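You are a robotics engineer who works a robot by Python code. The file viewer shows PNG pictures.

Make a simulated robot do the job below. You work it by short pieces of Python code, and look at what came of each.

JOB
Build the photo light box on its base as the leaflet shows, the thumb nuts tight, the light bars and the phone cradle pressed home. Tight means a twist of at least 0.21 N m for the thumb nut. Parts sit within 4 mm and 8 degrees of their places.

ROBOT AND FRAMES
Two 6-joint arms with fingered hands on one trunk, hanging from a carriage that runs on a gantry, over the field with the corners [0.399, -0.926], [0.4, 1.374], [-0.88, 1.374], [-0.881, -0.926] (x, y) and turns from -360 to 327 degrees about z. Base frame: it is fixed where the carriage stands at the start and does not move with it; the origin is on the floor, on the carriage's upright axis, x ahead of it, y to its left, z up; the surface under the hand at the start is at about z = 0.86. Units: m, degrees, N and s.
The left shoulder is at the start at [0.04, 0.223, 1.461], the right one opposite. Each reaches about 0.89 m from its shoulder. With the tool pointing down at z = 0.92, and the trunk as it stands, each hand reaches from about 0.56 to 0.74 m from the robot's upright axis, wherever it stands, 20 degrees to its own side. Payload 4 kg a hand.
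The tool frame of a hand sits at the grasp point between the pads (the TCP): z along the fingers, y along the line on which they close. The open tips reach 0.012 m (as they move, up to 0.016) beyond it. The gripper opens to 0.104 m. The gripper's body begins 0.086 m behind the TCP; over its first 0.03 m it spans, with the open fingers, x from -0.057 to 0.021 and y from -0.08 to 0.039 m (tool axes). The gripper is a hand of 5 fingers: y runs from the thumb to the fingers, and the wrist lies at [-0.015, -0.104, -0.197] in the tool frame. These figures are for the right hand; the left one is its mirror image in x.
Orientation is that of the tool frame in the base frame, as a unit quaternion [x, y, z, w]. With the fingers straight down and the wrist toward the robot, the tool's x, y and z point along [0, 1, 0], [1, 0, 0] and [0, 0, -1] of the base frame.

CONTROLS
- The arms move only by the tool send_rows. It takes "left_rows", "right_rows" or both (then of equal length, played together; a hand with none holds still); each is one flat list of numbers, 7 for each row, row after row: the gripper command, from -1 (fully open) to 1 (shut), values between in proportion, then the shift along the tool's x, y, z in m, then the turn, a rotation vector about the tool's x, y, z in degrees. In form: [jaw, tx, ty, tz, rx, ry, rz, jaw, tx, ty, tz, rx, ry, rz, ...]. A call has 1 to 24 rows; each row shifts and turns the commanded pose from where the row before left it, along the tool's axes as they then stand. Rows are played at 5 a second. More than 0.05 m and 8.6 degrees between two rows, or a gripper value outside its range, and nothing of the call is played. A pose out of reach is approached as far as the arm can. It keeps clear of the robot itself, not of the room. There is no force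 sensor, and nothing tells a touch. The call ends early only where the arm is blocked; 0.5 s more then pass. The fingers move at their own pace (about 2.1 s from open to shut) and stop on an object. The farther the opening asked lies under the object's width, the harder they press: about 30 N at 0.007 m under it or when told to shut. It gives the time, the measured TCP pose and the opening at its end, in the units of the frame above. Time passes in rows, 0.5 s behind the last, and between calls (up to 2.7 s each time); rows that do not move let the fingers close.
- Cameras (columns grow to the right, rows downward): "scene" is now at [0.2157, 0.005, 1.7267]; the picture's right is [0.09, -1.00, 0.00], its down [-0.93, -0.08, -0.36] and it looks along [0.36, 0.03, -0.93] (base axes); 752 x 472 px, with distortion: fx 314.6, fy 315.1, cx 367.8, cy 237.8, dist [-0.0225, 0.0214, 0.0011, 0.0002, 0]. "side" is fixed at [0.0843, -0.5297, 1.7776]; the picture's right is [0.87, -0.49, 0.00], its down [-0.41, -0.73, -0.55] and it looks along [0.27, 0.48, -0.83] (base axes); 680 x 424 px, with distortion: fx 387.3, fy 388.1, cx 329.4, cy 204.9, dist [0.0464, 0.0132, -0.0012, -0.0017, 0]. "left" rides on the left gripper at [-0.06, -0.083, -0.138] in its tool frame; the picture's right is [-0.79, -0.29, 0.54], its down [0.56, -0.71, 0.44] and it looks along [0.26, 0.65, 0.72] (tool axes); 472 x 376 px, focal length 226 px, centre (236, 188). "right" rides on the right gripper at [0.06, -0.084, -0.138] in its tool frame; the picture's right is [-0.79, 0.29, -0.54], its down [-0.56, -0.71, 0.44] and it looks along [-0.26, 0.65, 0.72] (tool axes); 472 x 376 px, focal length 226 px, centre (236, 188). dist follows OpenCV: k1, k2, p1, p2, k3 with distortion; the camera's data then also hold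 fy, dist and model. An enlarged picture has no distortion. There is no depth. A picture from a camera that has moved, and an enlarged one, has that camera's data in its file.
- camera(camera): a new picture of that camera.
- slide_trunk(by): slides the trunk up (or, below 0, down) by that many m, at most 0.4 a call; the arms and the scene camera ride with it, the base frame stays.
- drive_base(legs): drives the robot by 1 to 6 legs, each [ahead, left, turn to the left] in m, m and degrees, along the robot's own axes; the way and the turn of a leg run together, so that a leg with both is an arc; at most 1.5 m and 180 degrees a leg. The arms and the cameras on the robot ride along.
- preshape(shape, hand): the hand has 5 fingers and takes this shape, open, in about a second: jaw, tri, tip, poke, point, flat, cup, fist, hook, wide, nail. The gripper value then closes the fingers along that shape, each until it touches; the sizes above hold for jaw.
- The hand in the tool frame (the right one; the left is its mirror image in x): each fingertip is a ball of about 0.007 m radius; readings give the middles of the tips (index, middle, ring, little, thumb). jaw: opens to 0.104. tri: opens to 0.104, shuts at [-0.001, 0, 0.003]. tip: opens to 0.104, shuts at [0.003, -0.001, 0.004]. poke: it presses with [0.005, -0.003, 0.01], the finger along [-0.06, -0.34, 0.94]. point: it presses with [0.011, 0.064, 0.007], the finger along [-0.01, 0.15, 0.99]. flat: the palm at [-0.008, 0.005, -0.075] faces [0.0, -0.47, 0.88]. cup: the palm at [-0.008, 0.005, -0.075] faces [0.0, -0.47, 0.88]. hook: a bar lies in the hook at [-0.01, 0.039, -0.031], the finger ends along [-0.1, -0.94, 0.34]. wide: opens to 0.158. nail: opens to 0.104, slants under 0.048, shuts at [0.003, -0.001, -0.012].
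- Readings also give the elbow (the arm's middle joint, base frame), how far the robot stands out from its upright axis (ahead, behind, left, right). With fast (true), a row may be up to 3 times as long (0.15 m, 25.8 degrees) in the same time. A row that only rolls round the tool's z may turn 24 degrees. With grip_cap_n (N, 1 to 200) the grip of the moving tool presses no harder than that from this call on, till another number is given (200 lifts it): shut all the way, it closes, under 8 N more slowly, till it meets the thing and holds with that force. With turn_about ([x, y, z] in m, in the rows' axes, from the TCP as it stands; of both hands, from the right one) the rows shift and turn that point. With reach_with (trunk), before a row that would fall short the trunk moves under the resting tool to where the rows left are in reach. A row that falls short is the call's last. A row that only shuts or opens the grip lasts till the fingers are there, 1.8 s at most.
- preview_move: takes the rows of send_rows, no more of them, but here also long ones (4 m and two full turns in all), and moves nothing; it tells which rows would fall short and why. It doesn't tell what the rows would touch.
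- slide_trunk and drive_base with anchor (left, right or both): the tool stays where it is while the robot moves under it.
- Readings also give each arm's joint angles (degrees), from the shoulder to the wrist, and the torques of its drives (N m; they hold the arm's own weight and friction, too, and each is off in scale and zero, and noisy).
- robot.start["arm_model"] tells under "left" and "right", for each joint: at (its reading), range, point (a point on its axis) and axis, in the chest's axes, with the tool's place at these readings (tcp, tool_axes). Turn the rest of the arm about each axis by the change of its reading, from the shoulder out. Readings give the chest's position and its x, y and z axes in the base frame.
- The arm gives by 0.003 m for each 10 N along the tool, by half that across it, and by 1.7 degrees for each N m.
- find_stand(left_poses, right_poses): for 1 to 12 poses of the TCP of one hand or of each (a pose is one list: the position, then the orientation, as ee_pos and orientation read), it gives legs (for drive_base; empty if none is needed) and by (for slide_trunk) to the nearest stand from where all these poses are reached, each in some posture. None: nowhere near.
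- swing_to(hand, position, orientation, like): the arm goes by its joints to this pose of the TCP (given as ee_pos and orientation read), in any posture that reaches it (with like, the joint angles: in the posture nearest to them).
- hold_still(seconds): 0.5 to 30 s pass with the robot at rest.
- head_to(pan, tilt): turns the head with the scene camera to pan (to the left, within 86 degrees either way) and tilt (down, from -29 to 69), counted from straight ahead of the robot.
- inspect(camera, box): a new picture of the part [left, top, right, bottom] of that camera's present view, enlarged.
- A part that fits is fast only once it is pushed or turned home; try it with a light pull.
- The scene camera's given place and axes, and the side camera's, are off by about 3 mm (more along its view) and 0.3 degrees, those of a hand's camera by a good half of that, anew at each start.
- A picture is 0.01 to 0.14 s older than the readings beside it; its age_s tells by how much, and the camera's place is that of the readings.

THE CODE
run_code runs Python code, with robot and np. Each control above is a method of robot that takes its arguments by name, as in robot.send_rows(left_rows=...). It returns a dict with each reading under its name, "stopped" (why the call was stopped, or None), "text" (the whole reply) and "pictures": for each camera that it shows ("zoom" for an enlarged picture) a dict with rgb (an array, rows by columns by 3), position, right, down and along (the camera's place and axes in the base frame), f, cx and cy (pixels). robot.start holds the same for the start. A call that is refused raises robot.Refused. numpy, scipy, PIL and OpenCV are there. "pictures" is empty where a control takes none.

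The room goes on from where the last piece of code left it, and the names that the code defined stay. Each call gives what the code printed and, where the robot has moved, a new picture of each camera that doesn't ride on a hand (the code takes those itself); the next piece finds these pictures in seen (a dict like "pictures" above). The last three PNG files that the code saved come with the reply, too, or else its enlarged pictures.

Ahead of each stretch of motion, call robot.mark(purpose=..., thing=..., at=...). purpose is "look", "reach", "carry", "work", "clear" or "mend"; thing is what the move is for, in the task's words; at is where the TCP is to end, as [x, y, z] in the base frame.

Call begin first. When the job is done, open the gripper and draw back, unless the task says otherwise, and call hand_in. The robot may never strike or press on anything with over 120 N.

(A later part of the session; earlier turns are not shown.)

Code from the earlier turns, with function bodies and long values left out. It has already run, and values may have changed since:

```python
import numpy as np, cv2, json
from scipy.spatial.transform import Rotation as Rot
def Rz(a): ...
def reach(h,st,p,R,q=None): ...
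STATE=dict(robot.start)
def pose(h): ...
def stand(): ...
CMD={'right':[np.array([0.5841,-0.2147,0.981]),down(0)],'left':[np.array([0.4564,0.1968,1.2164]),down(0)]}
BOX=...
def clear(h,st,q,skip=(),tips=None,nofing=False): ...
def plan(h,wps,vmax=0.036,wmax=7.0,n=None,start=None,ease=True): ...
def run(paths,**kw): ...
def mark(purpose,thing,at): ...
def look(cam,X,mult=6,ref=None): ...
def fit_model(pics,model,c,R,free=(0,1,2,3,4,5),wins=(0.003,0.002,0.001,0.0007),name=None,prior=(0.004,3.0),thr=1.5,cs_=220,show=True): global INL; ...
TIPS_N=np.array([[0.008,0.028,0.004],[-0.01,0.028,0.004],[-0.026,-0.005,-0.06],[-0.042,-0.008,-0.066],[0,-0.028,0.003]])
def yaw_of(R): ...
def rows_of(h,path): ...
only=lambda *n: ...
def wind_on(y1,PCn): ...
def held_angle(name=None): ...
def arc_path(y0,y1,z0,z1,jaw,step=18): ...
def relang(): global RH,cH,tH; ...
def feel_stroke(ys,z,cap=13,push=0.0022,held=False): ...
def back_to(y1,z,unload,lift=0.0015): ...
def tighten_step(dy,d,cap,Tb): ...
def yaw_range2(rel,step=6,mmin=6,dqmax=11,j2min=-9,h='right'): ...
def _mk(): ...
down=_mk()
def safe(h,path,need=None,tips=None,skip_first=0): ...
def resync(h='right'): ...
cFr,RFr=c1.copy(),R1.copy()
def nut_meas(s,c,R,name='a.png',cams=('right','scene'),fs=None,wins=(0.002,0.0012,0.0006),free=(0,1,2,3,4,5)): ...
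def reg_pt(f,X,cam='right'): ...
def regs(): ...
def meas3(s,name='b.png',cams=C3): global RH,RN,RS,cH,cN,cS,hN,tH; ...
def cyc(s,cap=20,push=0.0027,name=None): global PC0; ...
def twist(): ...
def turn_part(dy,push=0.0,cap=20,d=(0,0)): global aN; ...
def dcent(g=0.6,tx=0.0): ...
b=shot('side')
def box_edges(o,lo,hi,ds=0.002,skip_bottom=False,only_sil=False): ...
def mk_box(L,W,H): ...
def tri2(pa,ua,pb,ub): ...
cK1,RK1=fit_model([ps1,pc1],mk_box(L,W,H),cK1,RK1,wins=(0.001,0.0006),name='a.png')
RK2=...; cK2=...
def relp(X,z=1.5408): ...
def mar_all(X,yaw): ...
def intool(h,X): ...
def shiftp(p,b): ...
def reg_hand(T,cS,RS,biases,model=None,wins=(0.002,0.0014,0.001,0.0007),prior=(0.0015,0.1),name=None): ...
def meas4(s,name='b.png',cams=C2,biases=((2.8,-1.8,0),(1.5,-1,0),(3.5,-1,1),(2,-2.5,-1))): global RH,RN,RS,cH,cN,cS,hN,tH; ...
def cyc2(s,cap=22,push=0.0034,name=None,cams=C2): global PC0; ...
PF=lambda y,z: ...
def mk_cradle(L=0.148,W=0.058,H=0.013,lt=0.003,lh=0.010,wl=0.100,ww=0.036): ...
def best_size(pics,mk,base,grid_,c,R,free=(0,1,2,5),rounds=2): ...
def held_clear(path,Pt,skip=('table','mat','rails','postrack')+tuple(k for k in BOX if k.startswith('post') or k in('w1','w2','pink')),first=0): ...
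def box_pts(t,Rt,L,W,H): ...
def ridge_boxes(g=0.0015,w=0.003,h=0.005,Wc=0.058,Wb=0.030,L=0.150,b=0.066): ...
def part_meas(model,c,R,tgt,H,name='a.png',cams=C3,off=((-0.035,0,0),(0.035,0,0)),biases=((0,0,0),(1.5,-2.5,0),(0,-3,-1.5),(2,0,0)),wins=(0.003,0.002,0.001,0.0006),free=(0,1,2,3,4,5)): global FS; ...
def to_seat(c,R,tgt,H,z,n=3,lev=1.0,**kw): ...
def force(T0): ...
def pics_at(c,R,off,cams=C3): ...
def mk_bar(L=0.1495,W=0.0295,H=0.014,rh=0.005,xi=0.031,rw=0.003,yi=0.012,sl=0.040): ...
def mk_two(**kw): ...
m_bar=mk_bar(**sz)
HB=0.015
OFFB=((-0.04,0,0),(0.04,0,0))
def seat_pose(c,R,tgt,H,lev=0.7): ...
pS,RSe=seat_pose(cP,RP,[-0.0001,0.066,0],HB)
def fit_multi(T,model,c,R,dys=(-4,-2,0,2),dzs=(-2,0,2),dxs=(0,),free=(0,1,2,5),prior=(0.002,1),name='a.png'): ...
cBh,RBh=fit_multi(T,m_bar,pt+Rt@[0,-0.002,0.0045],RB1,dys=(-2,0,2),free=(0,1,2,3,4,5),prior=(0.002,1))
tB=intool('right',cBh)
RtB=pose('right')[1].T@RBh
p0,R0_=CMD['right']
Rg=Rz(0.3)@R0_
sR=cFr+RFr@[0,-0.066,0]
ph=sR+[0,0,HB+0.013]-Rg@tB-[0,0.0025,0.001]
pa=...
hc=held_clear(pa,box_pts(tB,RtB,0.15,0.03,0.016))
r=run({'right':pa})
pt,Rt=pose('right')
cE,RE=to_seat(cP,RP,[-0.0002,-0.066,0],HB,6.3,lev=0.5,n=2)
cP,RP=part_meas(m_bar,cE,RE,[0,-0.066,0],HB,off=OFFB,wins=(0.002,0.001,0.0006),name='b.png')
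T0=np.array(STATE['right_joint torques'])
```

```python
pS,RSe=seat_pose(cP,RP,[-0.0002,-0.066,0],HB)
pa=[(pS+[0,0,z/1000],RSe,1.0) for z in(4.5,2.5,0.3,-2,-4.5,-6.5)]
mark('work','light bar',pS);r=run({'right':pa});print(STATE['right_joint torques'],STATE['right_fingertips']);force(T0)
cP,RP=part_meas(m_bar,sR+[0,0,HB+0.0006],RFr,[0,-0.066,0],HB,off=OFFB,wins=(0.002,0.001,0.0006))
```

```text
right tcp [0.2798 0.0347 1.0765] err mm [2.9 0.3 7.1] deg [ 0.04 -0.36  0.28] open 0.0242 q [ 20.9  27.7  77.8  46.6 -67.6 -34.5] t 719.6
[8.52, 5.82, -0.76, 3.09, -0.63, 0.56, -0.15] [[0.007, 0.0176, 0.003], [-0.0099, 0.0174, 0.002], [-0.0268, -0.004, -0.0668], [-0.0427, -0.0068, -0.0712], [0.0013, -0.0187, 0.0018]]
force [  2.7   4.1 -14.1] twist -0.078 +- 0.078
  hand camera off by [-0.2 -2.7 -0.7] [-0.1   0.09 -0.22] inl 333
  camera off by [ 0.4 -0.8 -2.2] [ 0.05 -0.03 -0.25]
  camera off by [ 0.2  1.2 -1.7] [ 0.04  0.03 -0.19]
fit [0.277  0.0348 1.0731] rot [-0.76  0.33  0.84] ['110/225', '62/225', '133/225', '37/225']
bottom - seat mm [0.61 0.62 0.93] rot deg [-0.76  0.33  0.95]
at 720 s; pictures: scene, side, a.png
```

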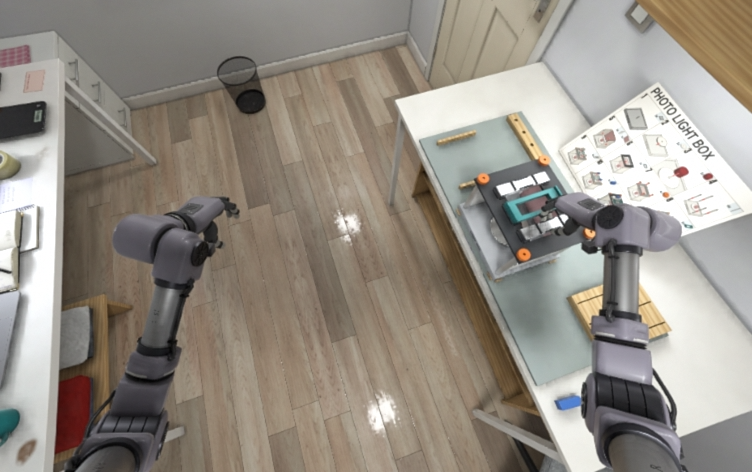

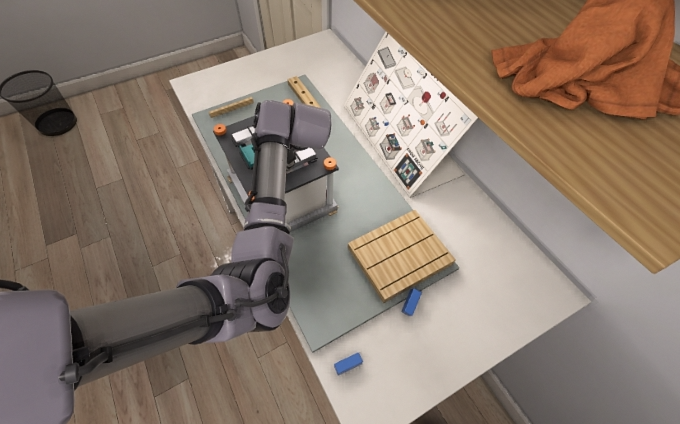

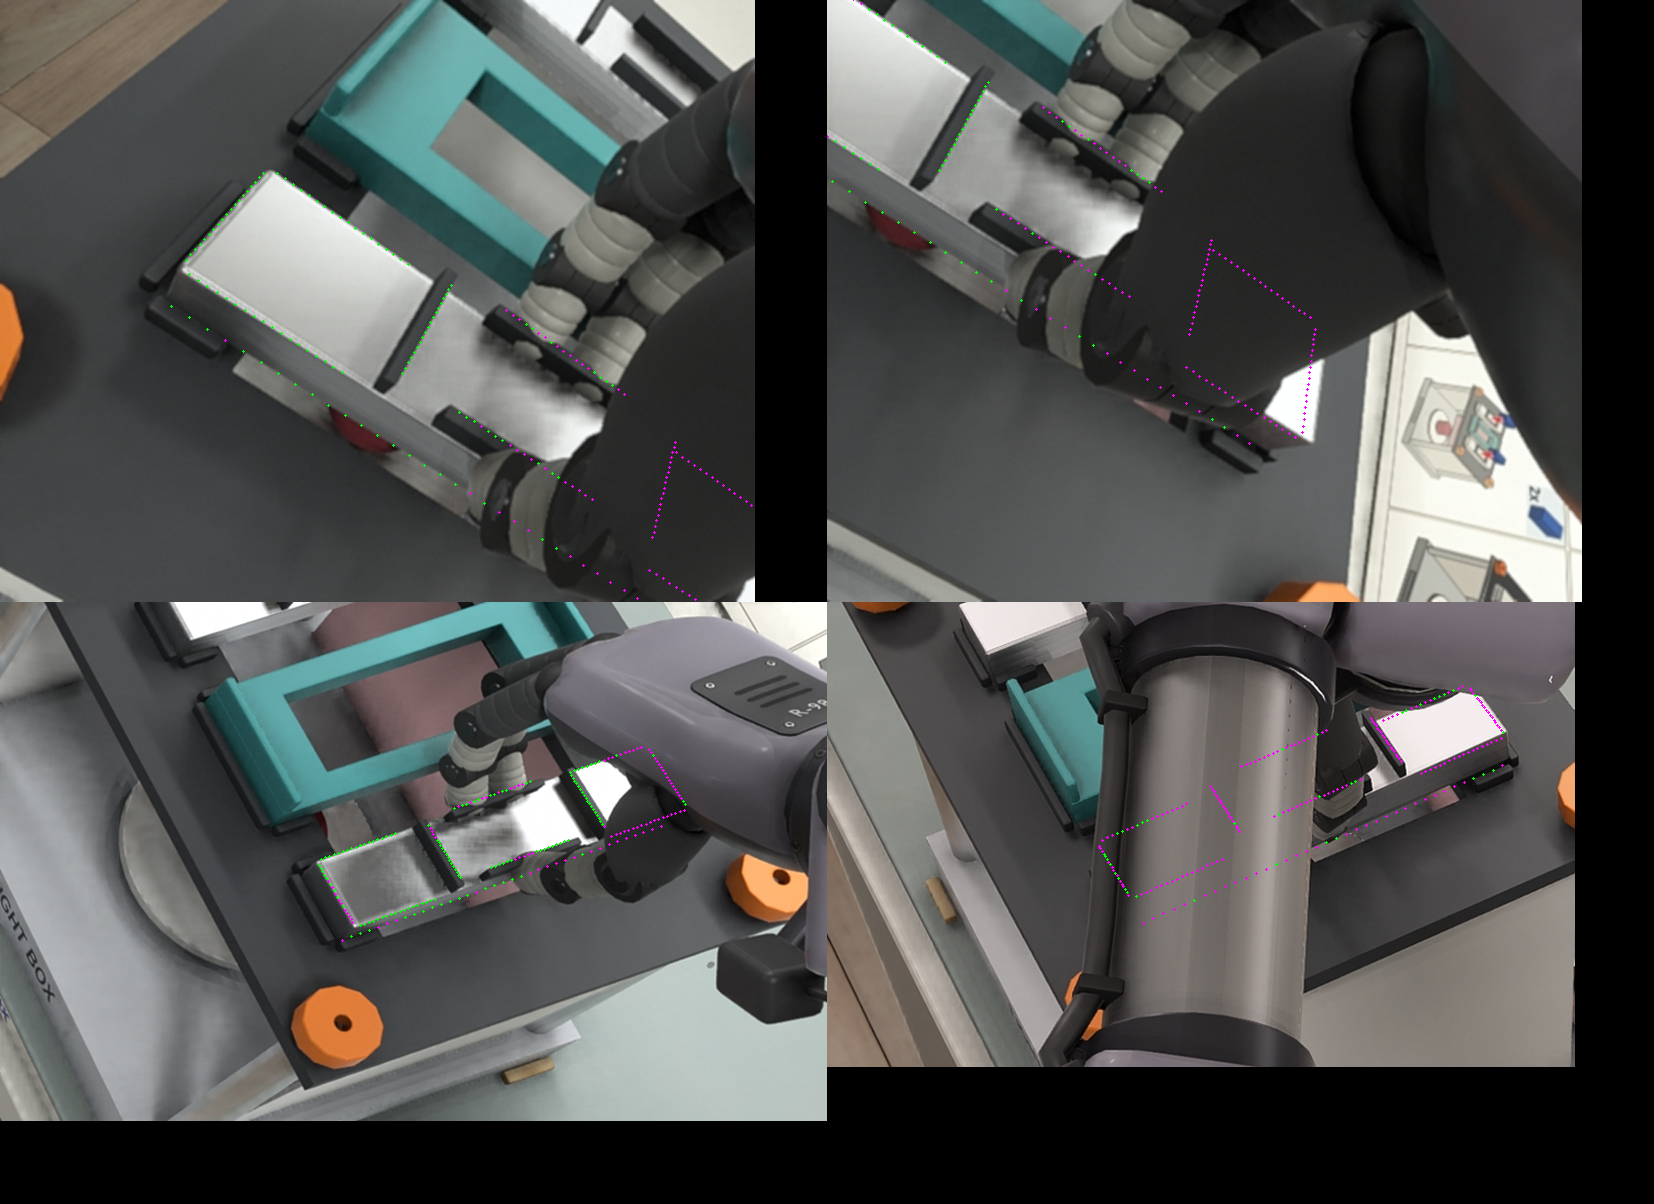

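```python
pa=[(pS+[0.0005,0,z/1000],RSe,1.0) for z in(-2.5,1,3.5)]
r=run({'right':pa});print(STATE['right_joint torques'],STATE['right_fingertips']);force(T0)
cP,RP=part_meas(m_bar,cP+[0.0007,0,0.0005],RFr,[0,-0.066,0],HB,off=OFFB,wins=(0.002,0.001,0.0006),name=None)
PP=pics_at(cP,RP,OFFB)
cP,RP=fit_multi(PP,m_bar,sR+[0,0,HB+0.0006],RFr,dxs=(0,1.5),dys=(-1,0,1),dzs=(0,2),free=(0,1,2,3,4,5),prior=(0.002,1));print(((cP-sR-[0,0,HB])*1000).round(2))
```

```text
right tcp [0.2776 0.034  1.0797] err mm [ 0.2 -0.4  0.3] deg [-0.08 -0.13  0.17] open 0.0238 q [ 20.9  28.   78.3  46.6 -68.2 -34. ] t 720.6
[13.78, 8.77, 0.04, 7.2, -0.34, 0.59, -0.07] [[0.007, 0.0176, 0.003], [-0.0102, 0.0171, 0.0033], [-0.0268, -0.004, -0.0668], [-0.0427, -0.0068, -0.0712], [0.0001, -0.0178, 0.0024]]
force [ 0.1 -0.2 -0.3] twist 0.049 +- 0.077
  hand camera off by [-0.3 -3.8 -0.5] [-0.13  0.16 -0.29] inl 329
  camera off by [ 0.1 -0.8 -2.2] [ 0.05 -0.03 -0.25]
  camera off by [ 0.1  1.1 -1.7] [ 0.04  0.03 -0.2 ]
fit [0.2764 0.034  1.075 ] rot [ 0.3 -1.1  0.5] ['112/225', '93/225', '150/225', '100/225']
bottom - seat mm [0.34 0.11 2.79] rot deg [ 0.3  -1.1   0.62]
[(np.int64(459), [276.4, 34.0, 1075.0]), (np.int64(458), [276.4, 34.0, 1075.0]), (np.int64(458), [276.4, 34.0, 1075.0]), (np.int64(457), [276.4, 34.0, 1075.0])]
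fit [0.2764 0.034  1.075 ] rot [ 0.25 -1.09  0.5 ] ['111/225', '95/225', '145/225', '100/225']
[0.06 0.04 2.8 ]
at 721 s; pictures: scene, side, a.png
```

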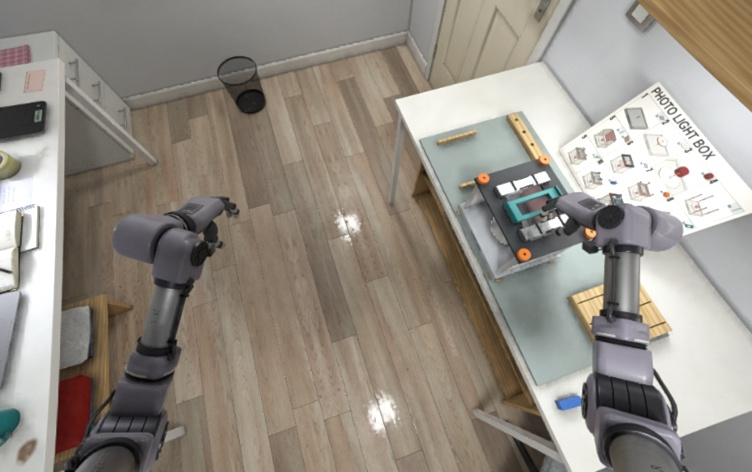

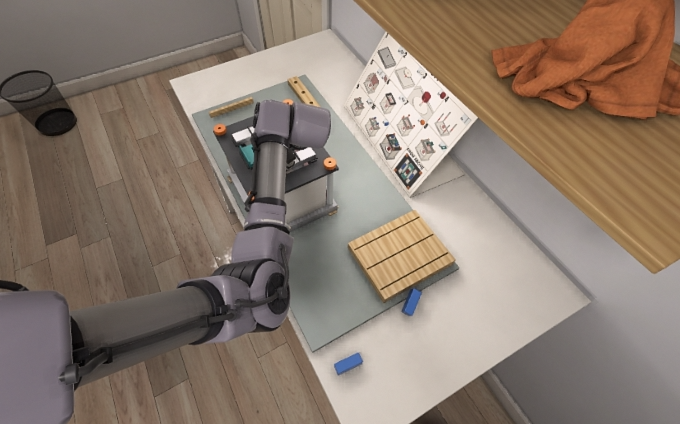

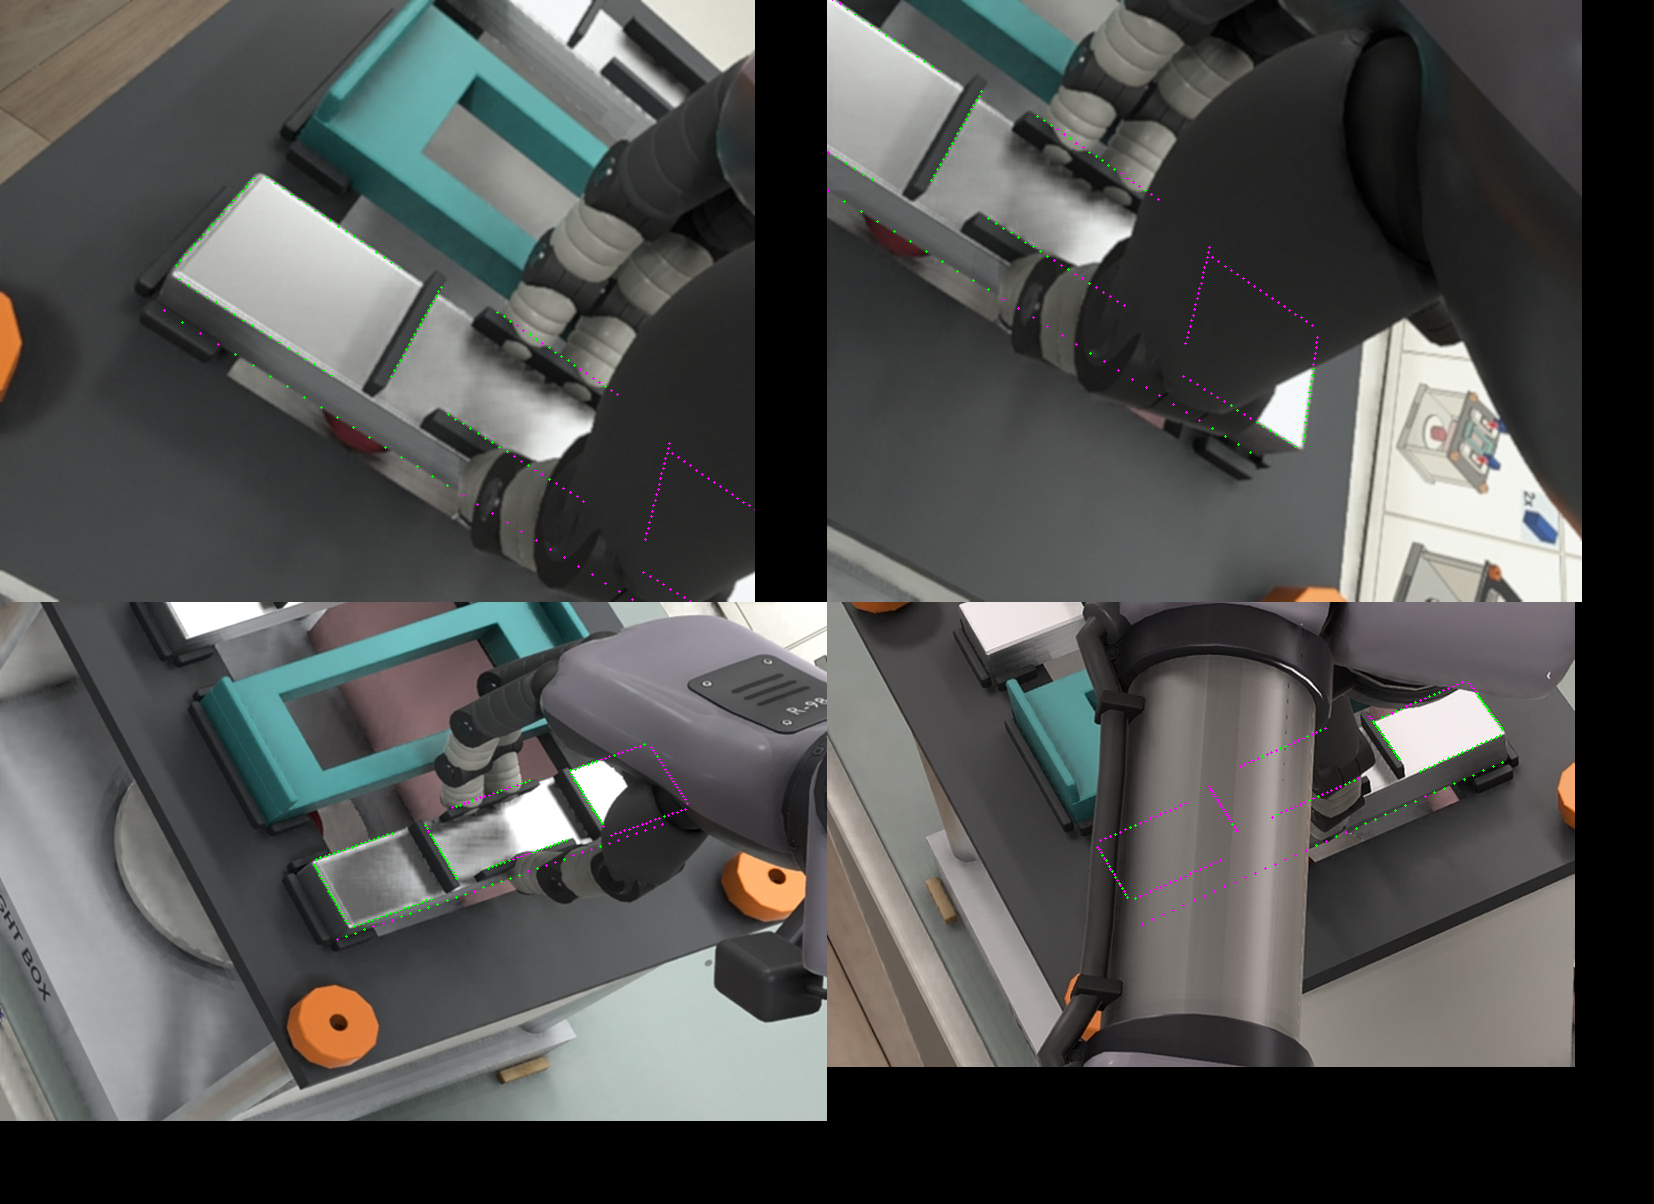

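```python
T0=np.array(STATE['right_joint torques'])
pS,RSe=seat_pose(cP,RP,[-0.0004,-0.066,0],HB,lev=1.0)
pa=[(pS+[0,0,z/1000],RSe,1.0) for z in(3.0,1.8,0.3,-0.7)]
mark('mend','light bar',pS);r=run({'right':pa});print(STATE['right_joint torques'],STATE['right_fingertips']);force(T0)
cP,RP=part_meas(m_bar,sR+[0,0,HB+0.001],RFr,[0,-0.066,0],HB,off=OFFB,wins=(0.002,0.001,0.0006),name=None)
PP=pics_at(cP,RP,OFFB)
def fit_seat(PP,model,c0,H,name='a.png'):
    rs=[]
    for dz,ty in((0.5,0),(2,-1.3),(2,1.3),(3,0),(5,0)):
        for dx in(-1,0.5):
            c,R=fit_model(PP,model,c0+[dx/1000,0,H+dz/1000],Rot.from_rotvec(np.radians([0,ty,0])).as_matrix()@RFr,wins=(0.002,0.001,0.0006),prior=(0.002,1.5),show=False);rs.append((INL,c,R))
    rs.sort(key=lambda r:-r[0])
    for n,c,R in rs[:4]:print(n,((c-R[:,2]*H-c0)*1000).round(2),np.degrees(Rot.from_matrix(RFr.T@R).as_rotvec()).round(2))
    return fit_model(PP,model,rs[0][1],rs[0][2],wins=(0.0006,),name=name)
cP,RP=fit_seat(PP,m_bar,sR,HB)
```

```text
right tcp [0.2771 0.0351 1.0779] err mm [0.1 0.7 2.1] deg [-0.2   0.15  0.  ] open 0.0225 q [ 21.7  27.9  76.9  47.2 -68.4 -33.5] t 721.6
[12.59, 7.4, -0.27, 5.92, -0.42, 0.83, -0.04] [[0.0067, 0.0178, 0.0029], [-0.0106, 0.0169, 0.0022], [-0.0268, -0.004, -0.0668], [-0.0427, -0.0068, -0.0712], [0.0003, -0.0175, 0.0017]]
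force [ 1.2  2.6 -4.9] twist -0.118 +- 0.077
  hand camera off by [-0.4 -2.7 -1.1] [-0.05  0.08 -0.33] inl 341
  camera off by [ 0.1 -0.9 -2. ] [ 0.08 -0.03 -0.25]
  camera off by [ 0.1  1.  -1.6] [ 0.04  0.04 -0.2 ]
fit [0.2764 0.0349 1.0734] rot [-2.77 -0.01 -0.09] ['116/225', '95/225', '146/225', '114/225']
bottom - seat mm [0.1  0.18 1.21] rot deg [-2.77 -0.01  0.02]
467 [0.09 0.2  1.23] [-2.68 -0.02  0.02]
466 [0.08 0.2  1.25] [-2.69 -0.01  0.02]
464 [0.09 0.2  1.23] [-2.69 -0.02  0.02]
464 [0.09 0.21 1.23] [-2.68 -0.01  0.02]
fit [0.2764 0.0349 1.0734] rot [-2.73 -0.01 -0.09] ['114/225', '91/225', '146/225', '115/225']
at 722 s; pictures: scene, side, a.png
```

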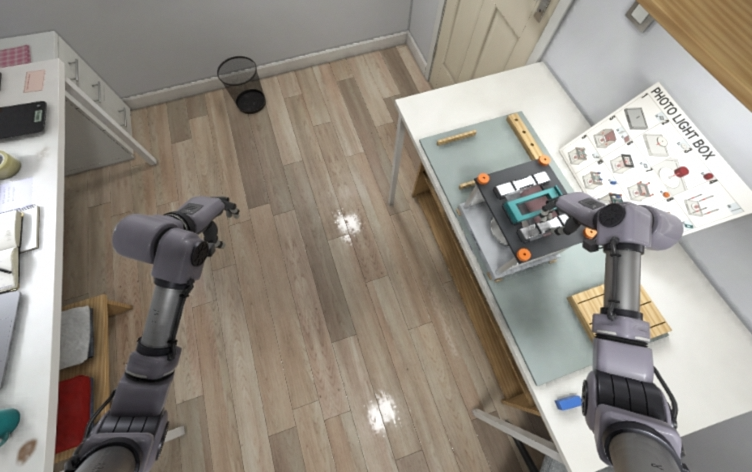

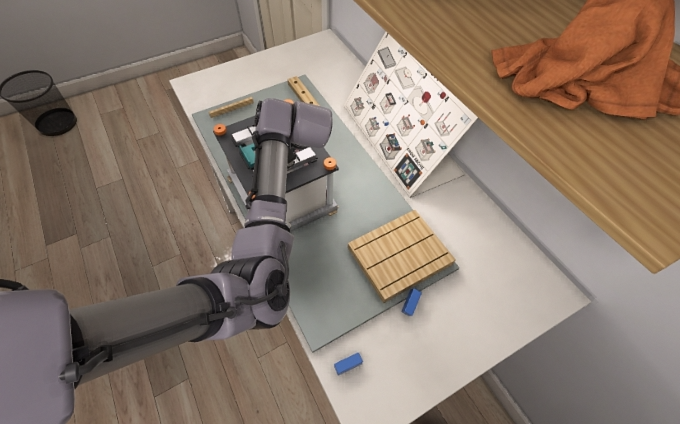

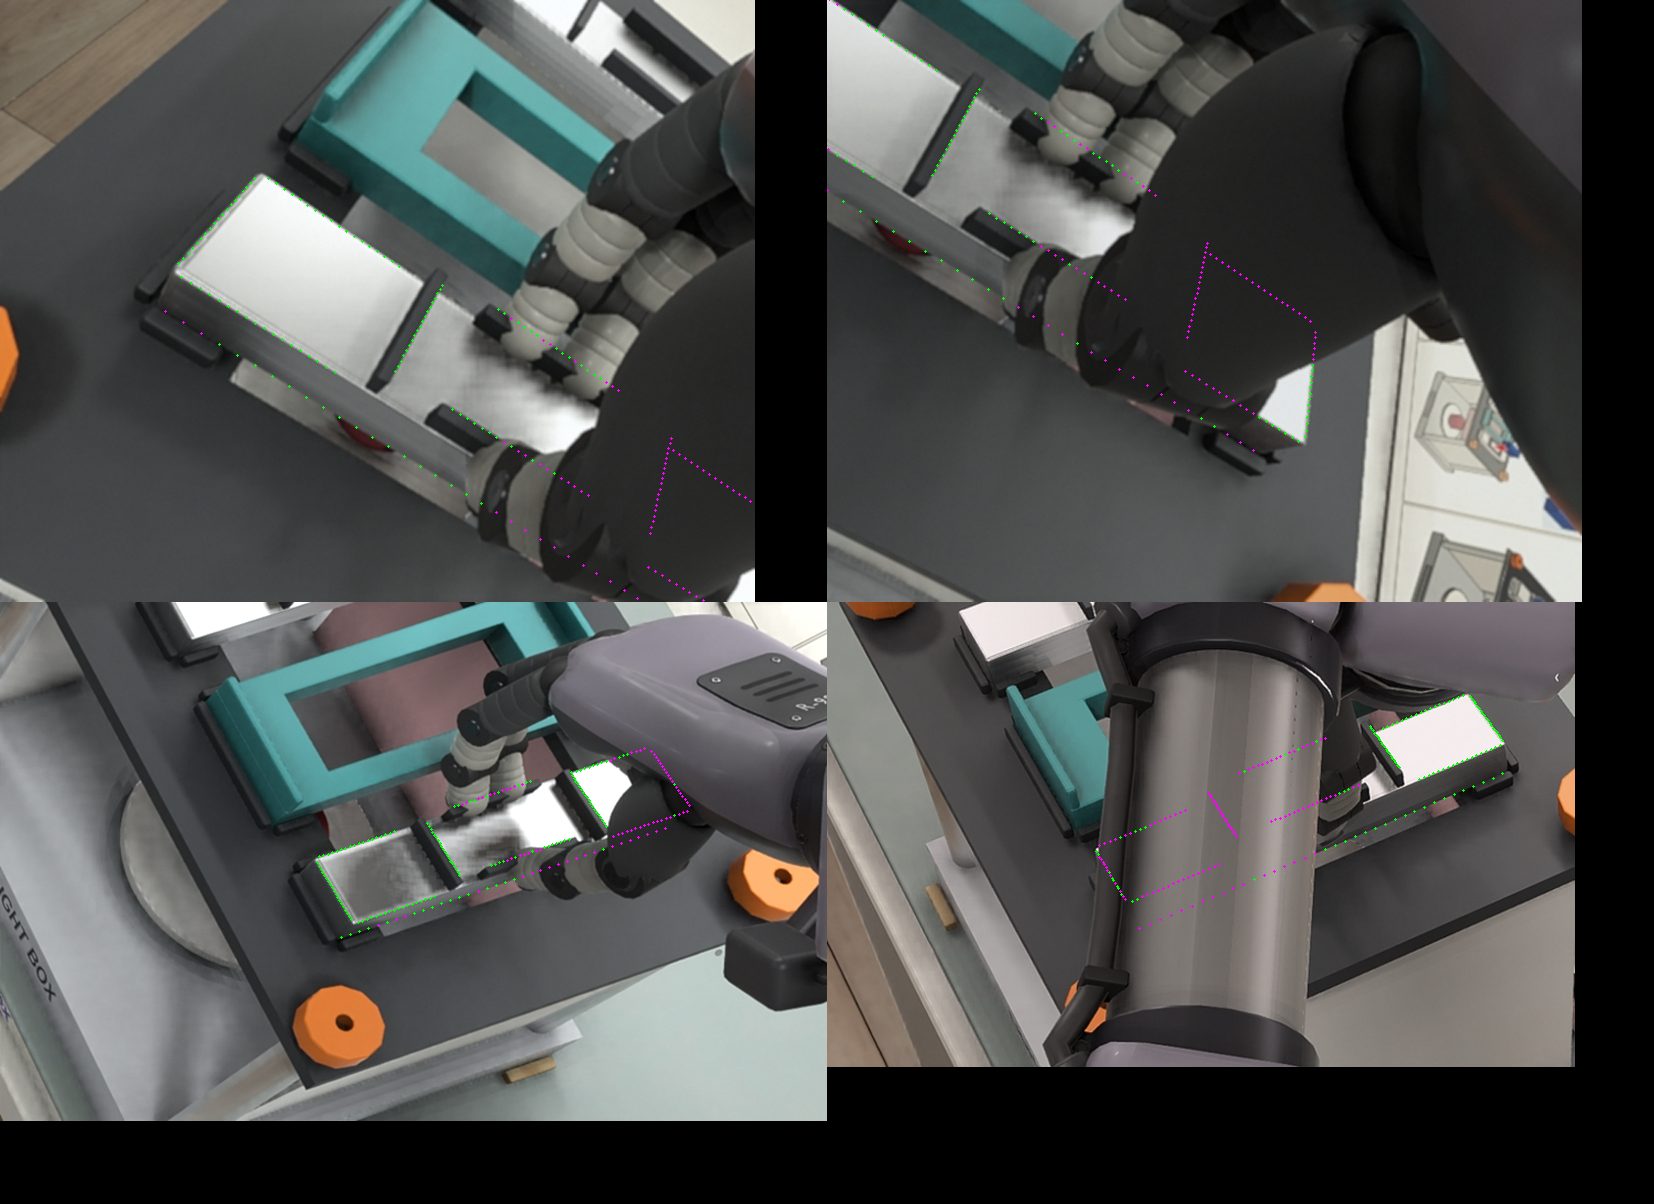

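```python
pa=[(pS+np.array([x,y,z])/1000,RSe,1.0) for x,y,z in((-0.2,-0.6,-2.2),(-0.4,-1.2,-4.2),(-0.6,-1.5,-6.5))]
mark('work','light bar',pS);r=run({'right':pa});print(STATE['right_joint torques'],STATE['right_fingertips']);force(T0)
cP,RP=part_meas(m_bar,sR+[0,0,HB+0.0007],RFr,[0,-0.066,0],HB,off=OFFB,wins=(0.002,0.001,0.0006),name=None)
PP=pics_at(cP,RP,OFFB);cP,RP=fit_seat(PP,m_bar,sR,HB)
```

```text
right tcp [0.2773 0.0346 1.0778] err mm [0.9 1.7 7.8] deg [0.14 0.04 0.11] open 0.0224 q [ 21.2  28.   77.2  47.5 -67.9 -33.6] t 722.5
[8.68, 7.6, 0.43, 3.39, -0.75, 0.13, -0.14] [[0.008, 0.0156, 0.0035], [-0.0106, 0.0169, 0.0022], [-0.0268, -0.004, -0.0668], [-0.0427, -0.0068, -0.0712], [0.0003, -0.0175, 0.0017]]
force [  1.7   0.6 -10.4] twist -0.11 +- 0.078
  hand camera off by [-0.2 -3.7 -0.3] [-0.14  0.04 -0.31] inl 328
  camera off by [ 0.1 -0.9 -2.1] [ 0.08 -0.03 -0.26]
  camera off by [ 0.2  1.1 -1.6] [ 0.04  0.05 -0.19]
fit [0.2762 0.034  1.073 ] rot [-1.07 -0.06 -0.11] ['110/225', '94/225', '151/225', '110/225']
bottom - seat mm [-0.12 -0.21  0.83] rot deg [-1.07 -0.06  0.01]
473 [-0.13 -0.21  0.86] [-1.03 -0.07  0.01]
472 [-0.13 -0.22  0.86] [-1.04 -0.06  0.01]
471 [-0.13 -0.21  0.86] [-1.01 -0.06  0.01]
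469 [-0.13 -0.21  0.86] [-1.02 -0.07  0.01]
fit [0.2762 0.034  1.0731] rot [-1.03 -0.07 -0.11] ['113/225', '95/225', '154/225', '108/225']
at 723 s; pictures: scene, side, a.png
```

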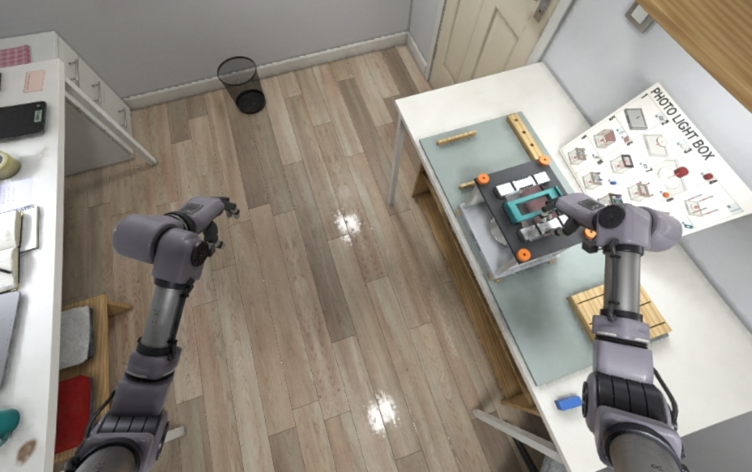

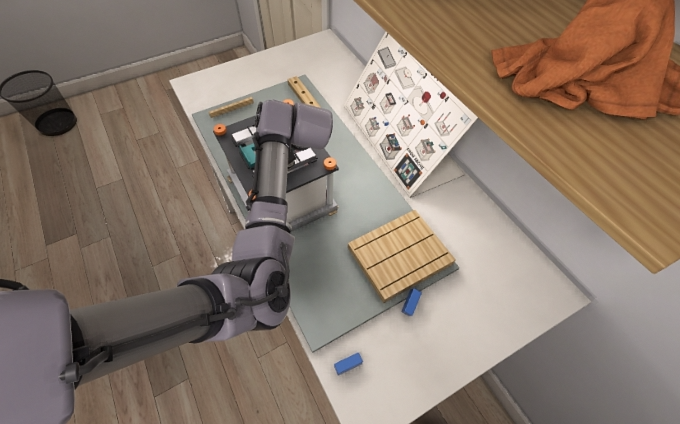

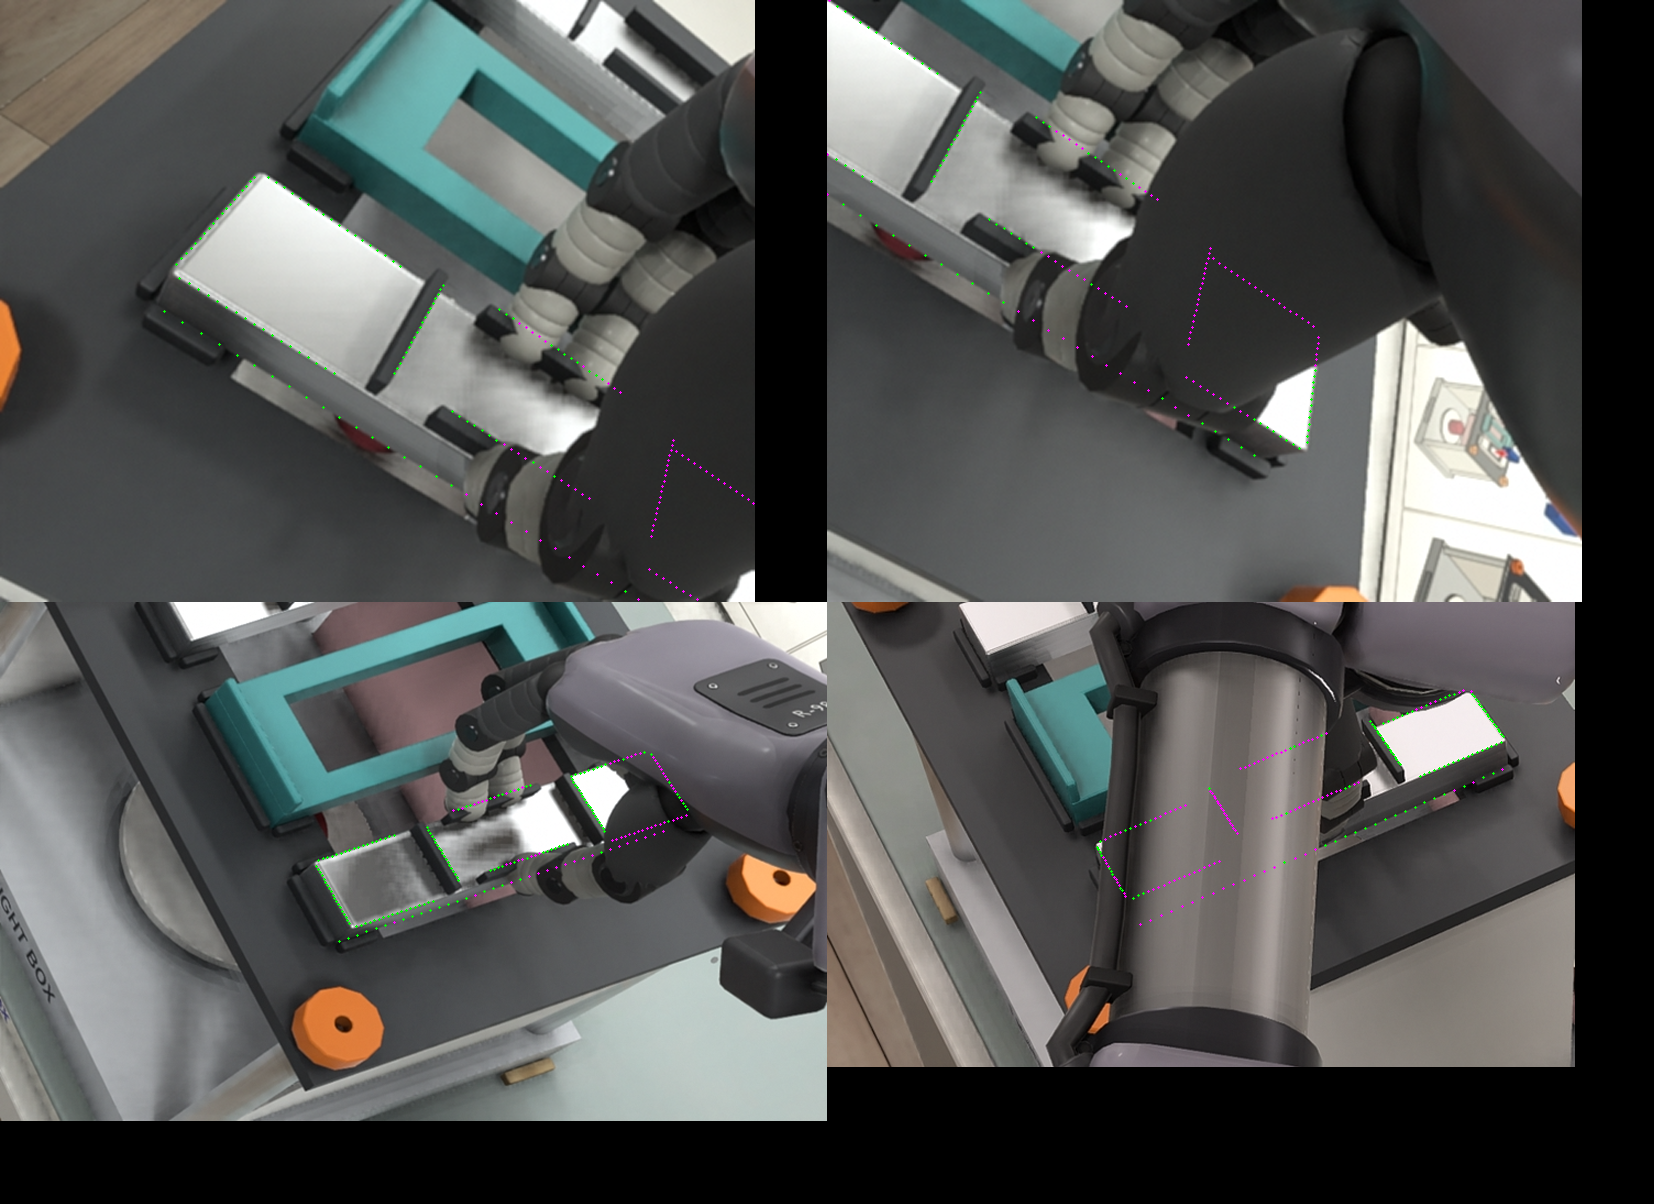

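```python
pa=[(pS+np.array([x,y,z])/1000,RSe,1.0) for x,y,z in((-0.3,-1,-2.5),(0,-0.5,1.5),(0,-0.5,4.6))]
r=run({'right':pa});print(STATE['right_joint torques'],STATE['right_fingertips']);force(T0)
cP,RP=part_meas(m_bar,sR+[0,0,HB+0.0015],RFr,[0,-0.066,0],HB,off=OFFB,wins=(0.002,0.001,0.0006),name=None)
PP=pics_at(cP,RP,OFFB);cP,RP=fit_seat(PP,m_bar,sR,HB)
```

```text
right tcp [0.2774 0.0337 1.0791] err mm [ 0.4 -0.2 -2. ] deg [-0.32  0.27 -0.11] open 0.0218 q [ 21.4  28.1  77.5  47.4 -68.7 -33.1] t 723.4
[15.67, 10.03, -0.55, 9.43, -0.02, 0.68, 0.14] [[0.008, 0.0181, 0.0033], [-0.0101, 0.0186, 0.0035], [-0.0268, -0.004, -0.0668], [-0.0427, -0.0068, -0.0712], [-0.0002, -0.0158, 0.0013]]
force [-1.9 -1.7  6.5] twist -0.122 +- 0.077
  hand camera off by [ 0.1 -3.2 -1.6] [-0.11  0.13 -0.3 ] inl 337
  camera off by [-0.2 -0.9 -2.2] [ 0.08 -0.04 -0.23]
  camera off by [ 0.   1.1 -1.7] [ 0.04  0.03 -0.18]
fit [0.2762 0.0339 1.0731] rot [-0.72 -0.04 -0.1 ] ['115/225', '96/225', '147/225', '111/225']
bottom - seat mm [-0.13 -0.25  0.89] rot deg [-0.72 -0.04  0.02]
471 [-0.14 -0.25  0.9 ] [-0.72 -0.05  0.01]
468 [-0.13 -0.24  0.89] [-0.71 -0.05  0.01]
468 [-0.13 -0.22  0.89] [-0.65 -0.05  0.02]
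467 [-0.13 -0.25  0.88] [-0.72 -0.05  0.01]
fit [0.2762 0.0339 1.0731] rot [-0.72 -0.05 -0.1 ] ['114/225', '95/225', '147/225', '110/225']
at 723 s; pictures: scene, side, a.png
```

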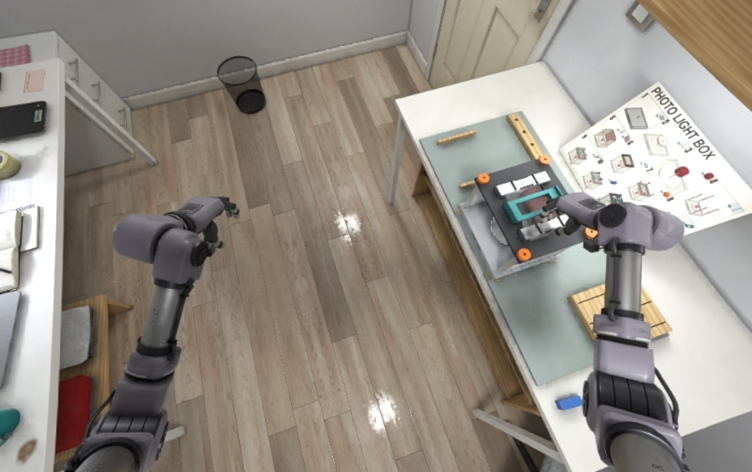

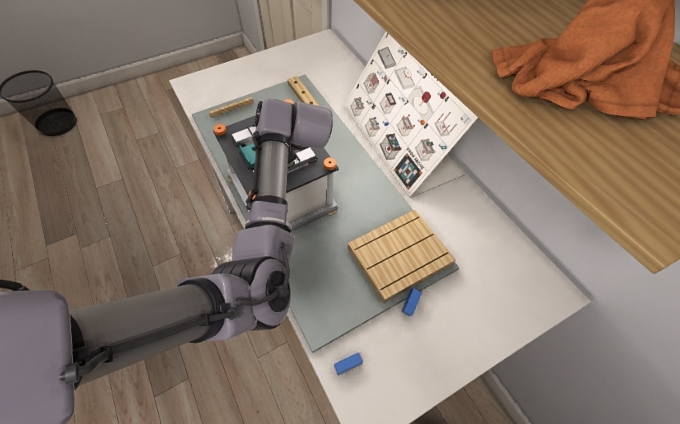

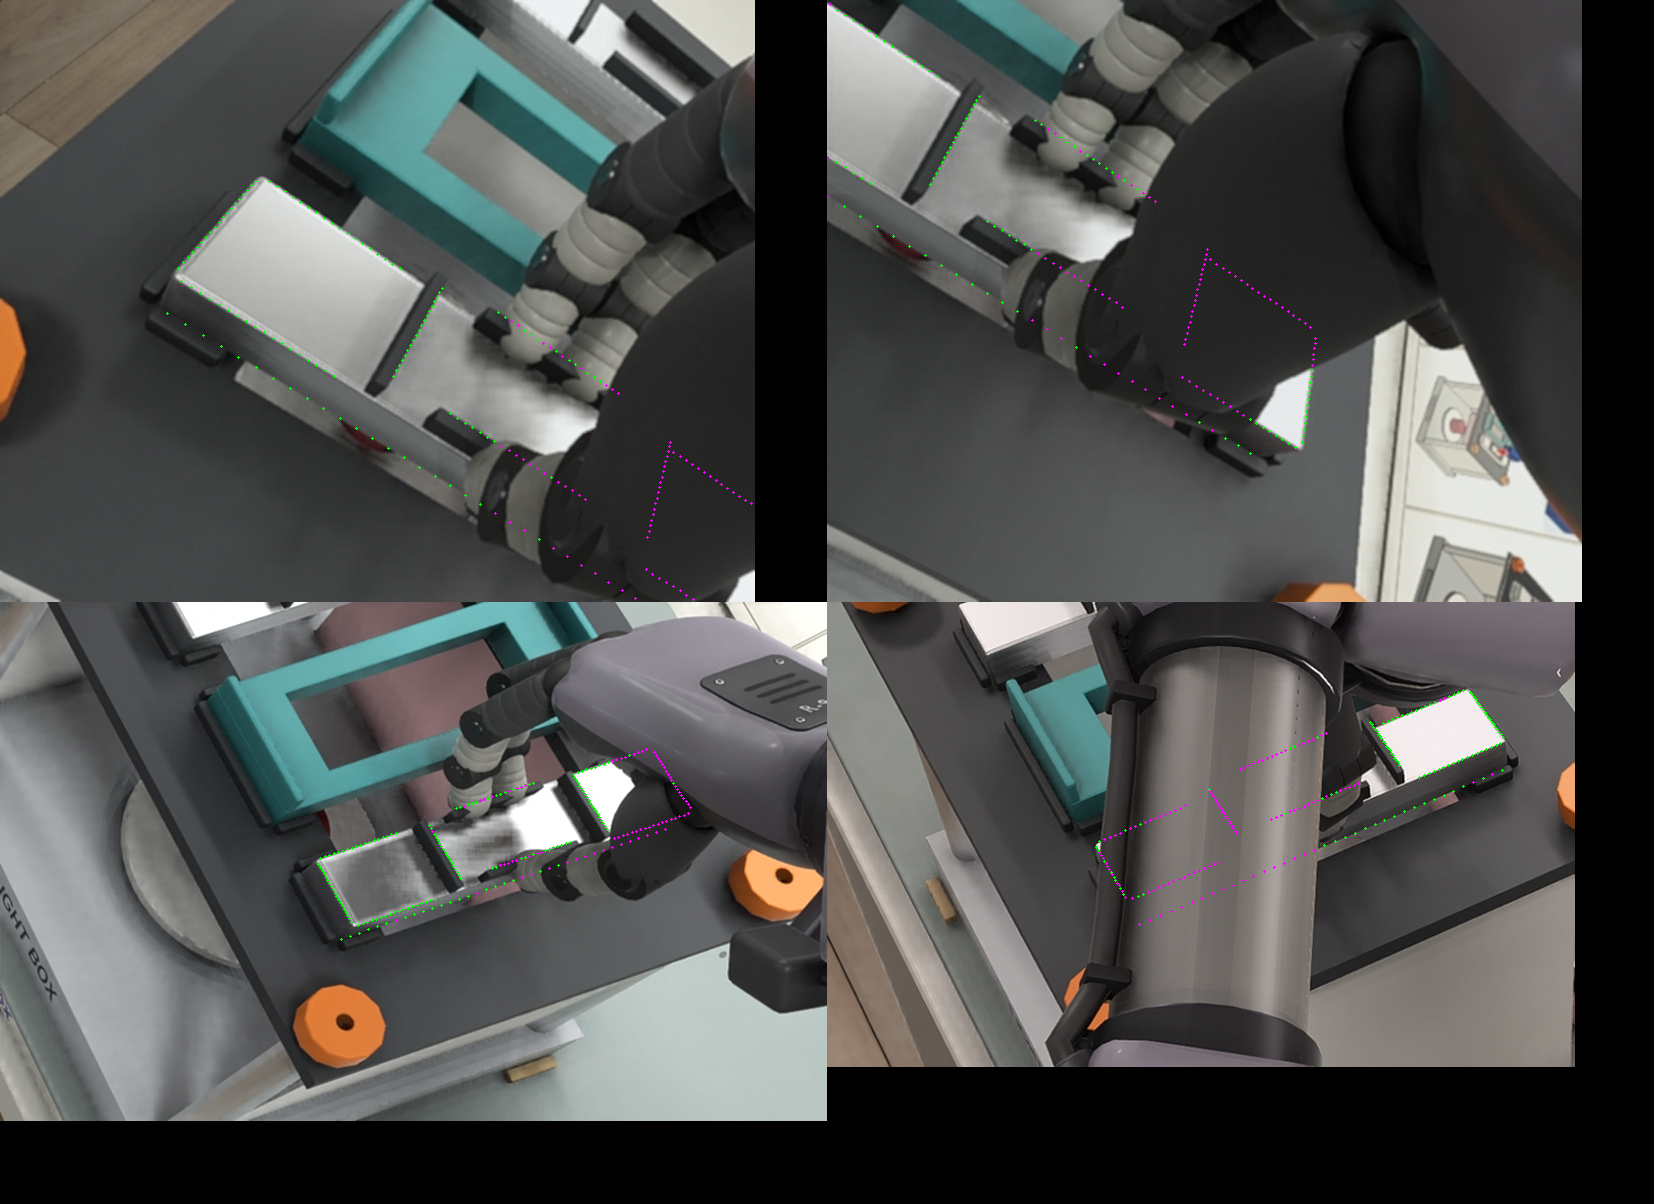

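```python
BOX['partBR']=([0.2012,0.019,1.057],[0.3514,0.049,1.0732]);BOX['partRR']=([0.242,0.019,1.057],[0.3105,0.049,1.080])
cBR,RBR=cP.copy(),RP.copy()
P2=[FS['side'](look('side',cK2,6)),FS['scene'](look('scene',cK2,6))]
rs=[]
for H in(0.022,0.024,0.025,0.026,0.028):
    c,R=fit_model(P2,mk_box(0.0595,0.0212,H),cK2*[1,1,0]+[0,0,0.8615+H],RK2,free=(0,1,2,5),wins=(0.003,0.002,0.001,0.0006),prior=(0.002,3),show=False);rs.append((INL,H,c,R));print(H,INL,c)
_,H,c,R=max(rs,key=lambda r:r[0]);cK2,RK2=fit_model(P2,mk_box(0.0595,0.0212,H),c,R,free=(0,1,2,5),wins=(0.0006,),name='a.png')
st=stand()
def grasp_R(RK,sg):
    z=-RK[:,2];y=sg*RK[:,1];return np.c_[np.cross(y,z),y,z]
for sg in(1,-1):
  for fr in(1.0,0.6):
    Rg=grasp_R(RK1,sg);R0=down(yaw_of(Rg));Rg=Rot.from_rotvec(Rot.from_matrix(Rg@R0.T).as_rotvec()*fr).as_matrix()@R0
    X=cK1-RK1[:,2]*0.004;q=reach('right',st,X,down(st[2]))[1]
    y=yaw_of(Rg)
    for u in np.linspace(0,1,14):m,q=reach('right',st,X,down(st[2]+(y-st[2])*u),q)
    m,q=reach('right',st,X,Rg,q);print(sg,fr,round(y),round(m,1),q.round(0),clear('right',st,q,skip=only('rack'),tips=TIPS_N),clear('right',st,q,skip=only('top','box','nut','part')),clear('right',st,q,skip=only('shelf','leaf')))
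X=cK2-[0,0,0.004];q=None
for y in np.linspace(66,85,4):m,q=reach('right',st,X,down(y),q)
print(m,q)
```

```text
0.022 218 [ 0.2061 -0.3906  0.8846]
0.024 278 [ 0.206  -0.3903  0.8857]
0.025 270 [ 0.206  -0.3903  0.886 ]
0.026 266 [ 0.206  -0.3903  0.8862]
0.028 246 [ 0.206  -0.3902  0.8863]
fit [ 0.206  -0.3903  0.8857] rot [ 0.    0.   -5.61] ['135/153', '139/153']
1 1.0 127 -112.2 [  16.   46.   15.  106. -102. -133.] (0.112, 'rack', 'hand') (0.234, 'top', 'knuck') (0.211, 'shelf', 'block')
1 0.6 126 -104.2 [  18.   45.   15.   99.  -99. -132.] (0.103, 'rack', 'f4') (0.229, 'top', 'knuck') (0.204, 'shelf', 'block')
-1 1.0 -53 -162.5 [   9.   49.   21. -142.   40.  172.] (0.049, 'rack', 'f0') (0.25, 'nutFR', 'cam') (0.192, 'shelf', 'block')
-1 0.6 -54 -320.3 [-66. 132.  50. -84.  42. 172.] (0.345, 'rack', 'f0') (0.255, 'nutFR', 'knuck') (-0.038, 'shelf', 'hand')
25.083849306958314 [-40.9162  50.5417  78.572  122.5193 -20.7346 -87.3644]
at 723 s; pictures: a.png
```

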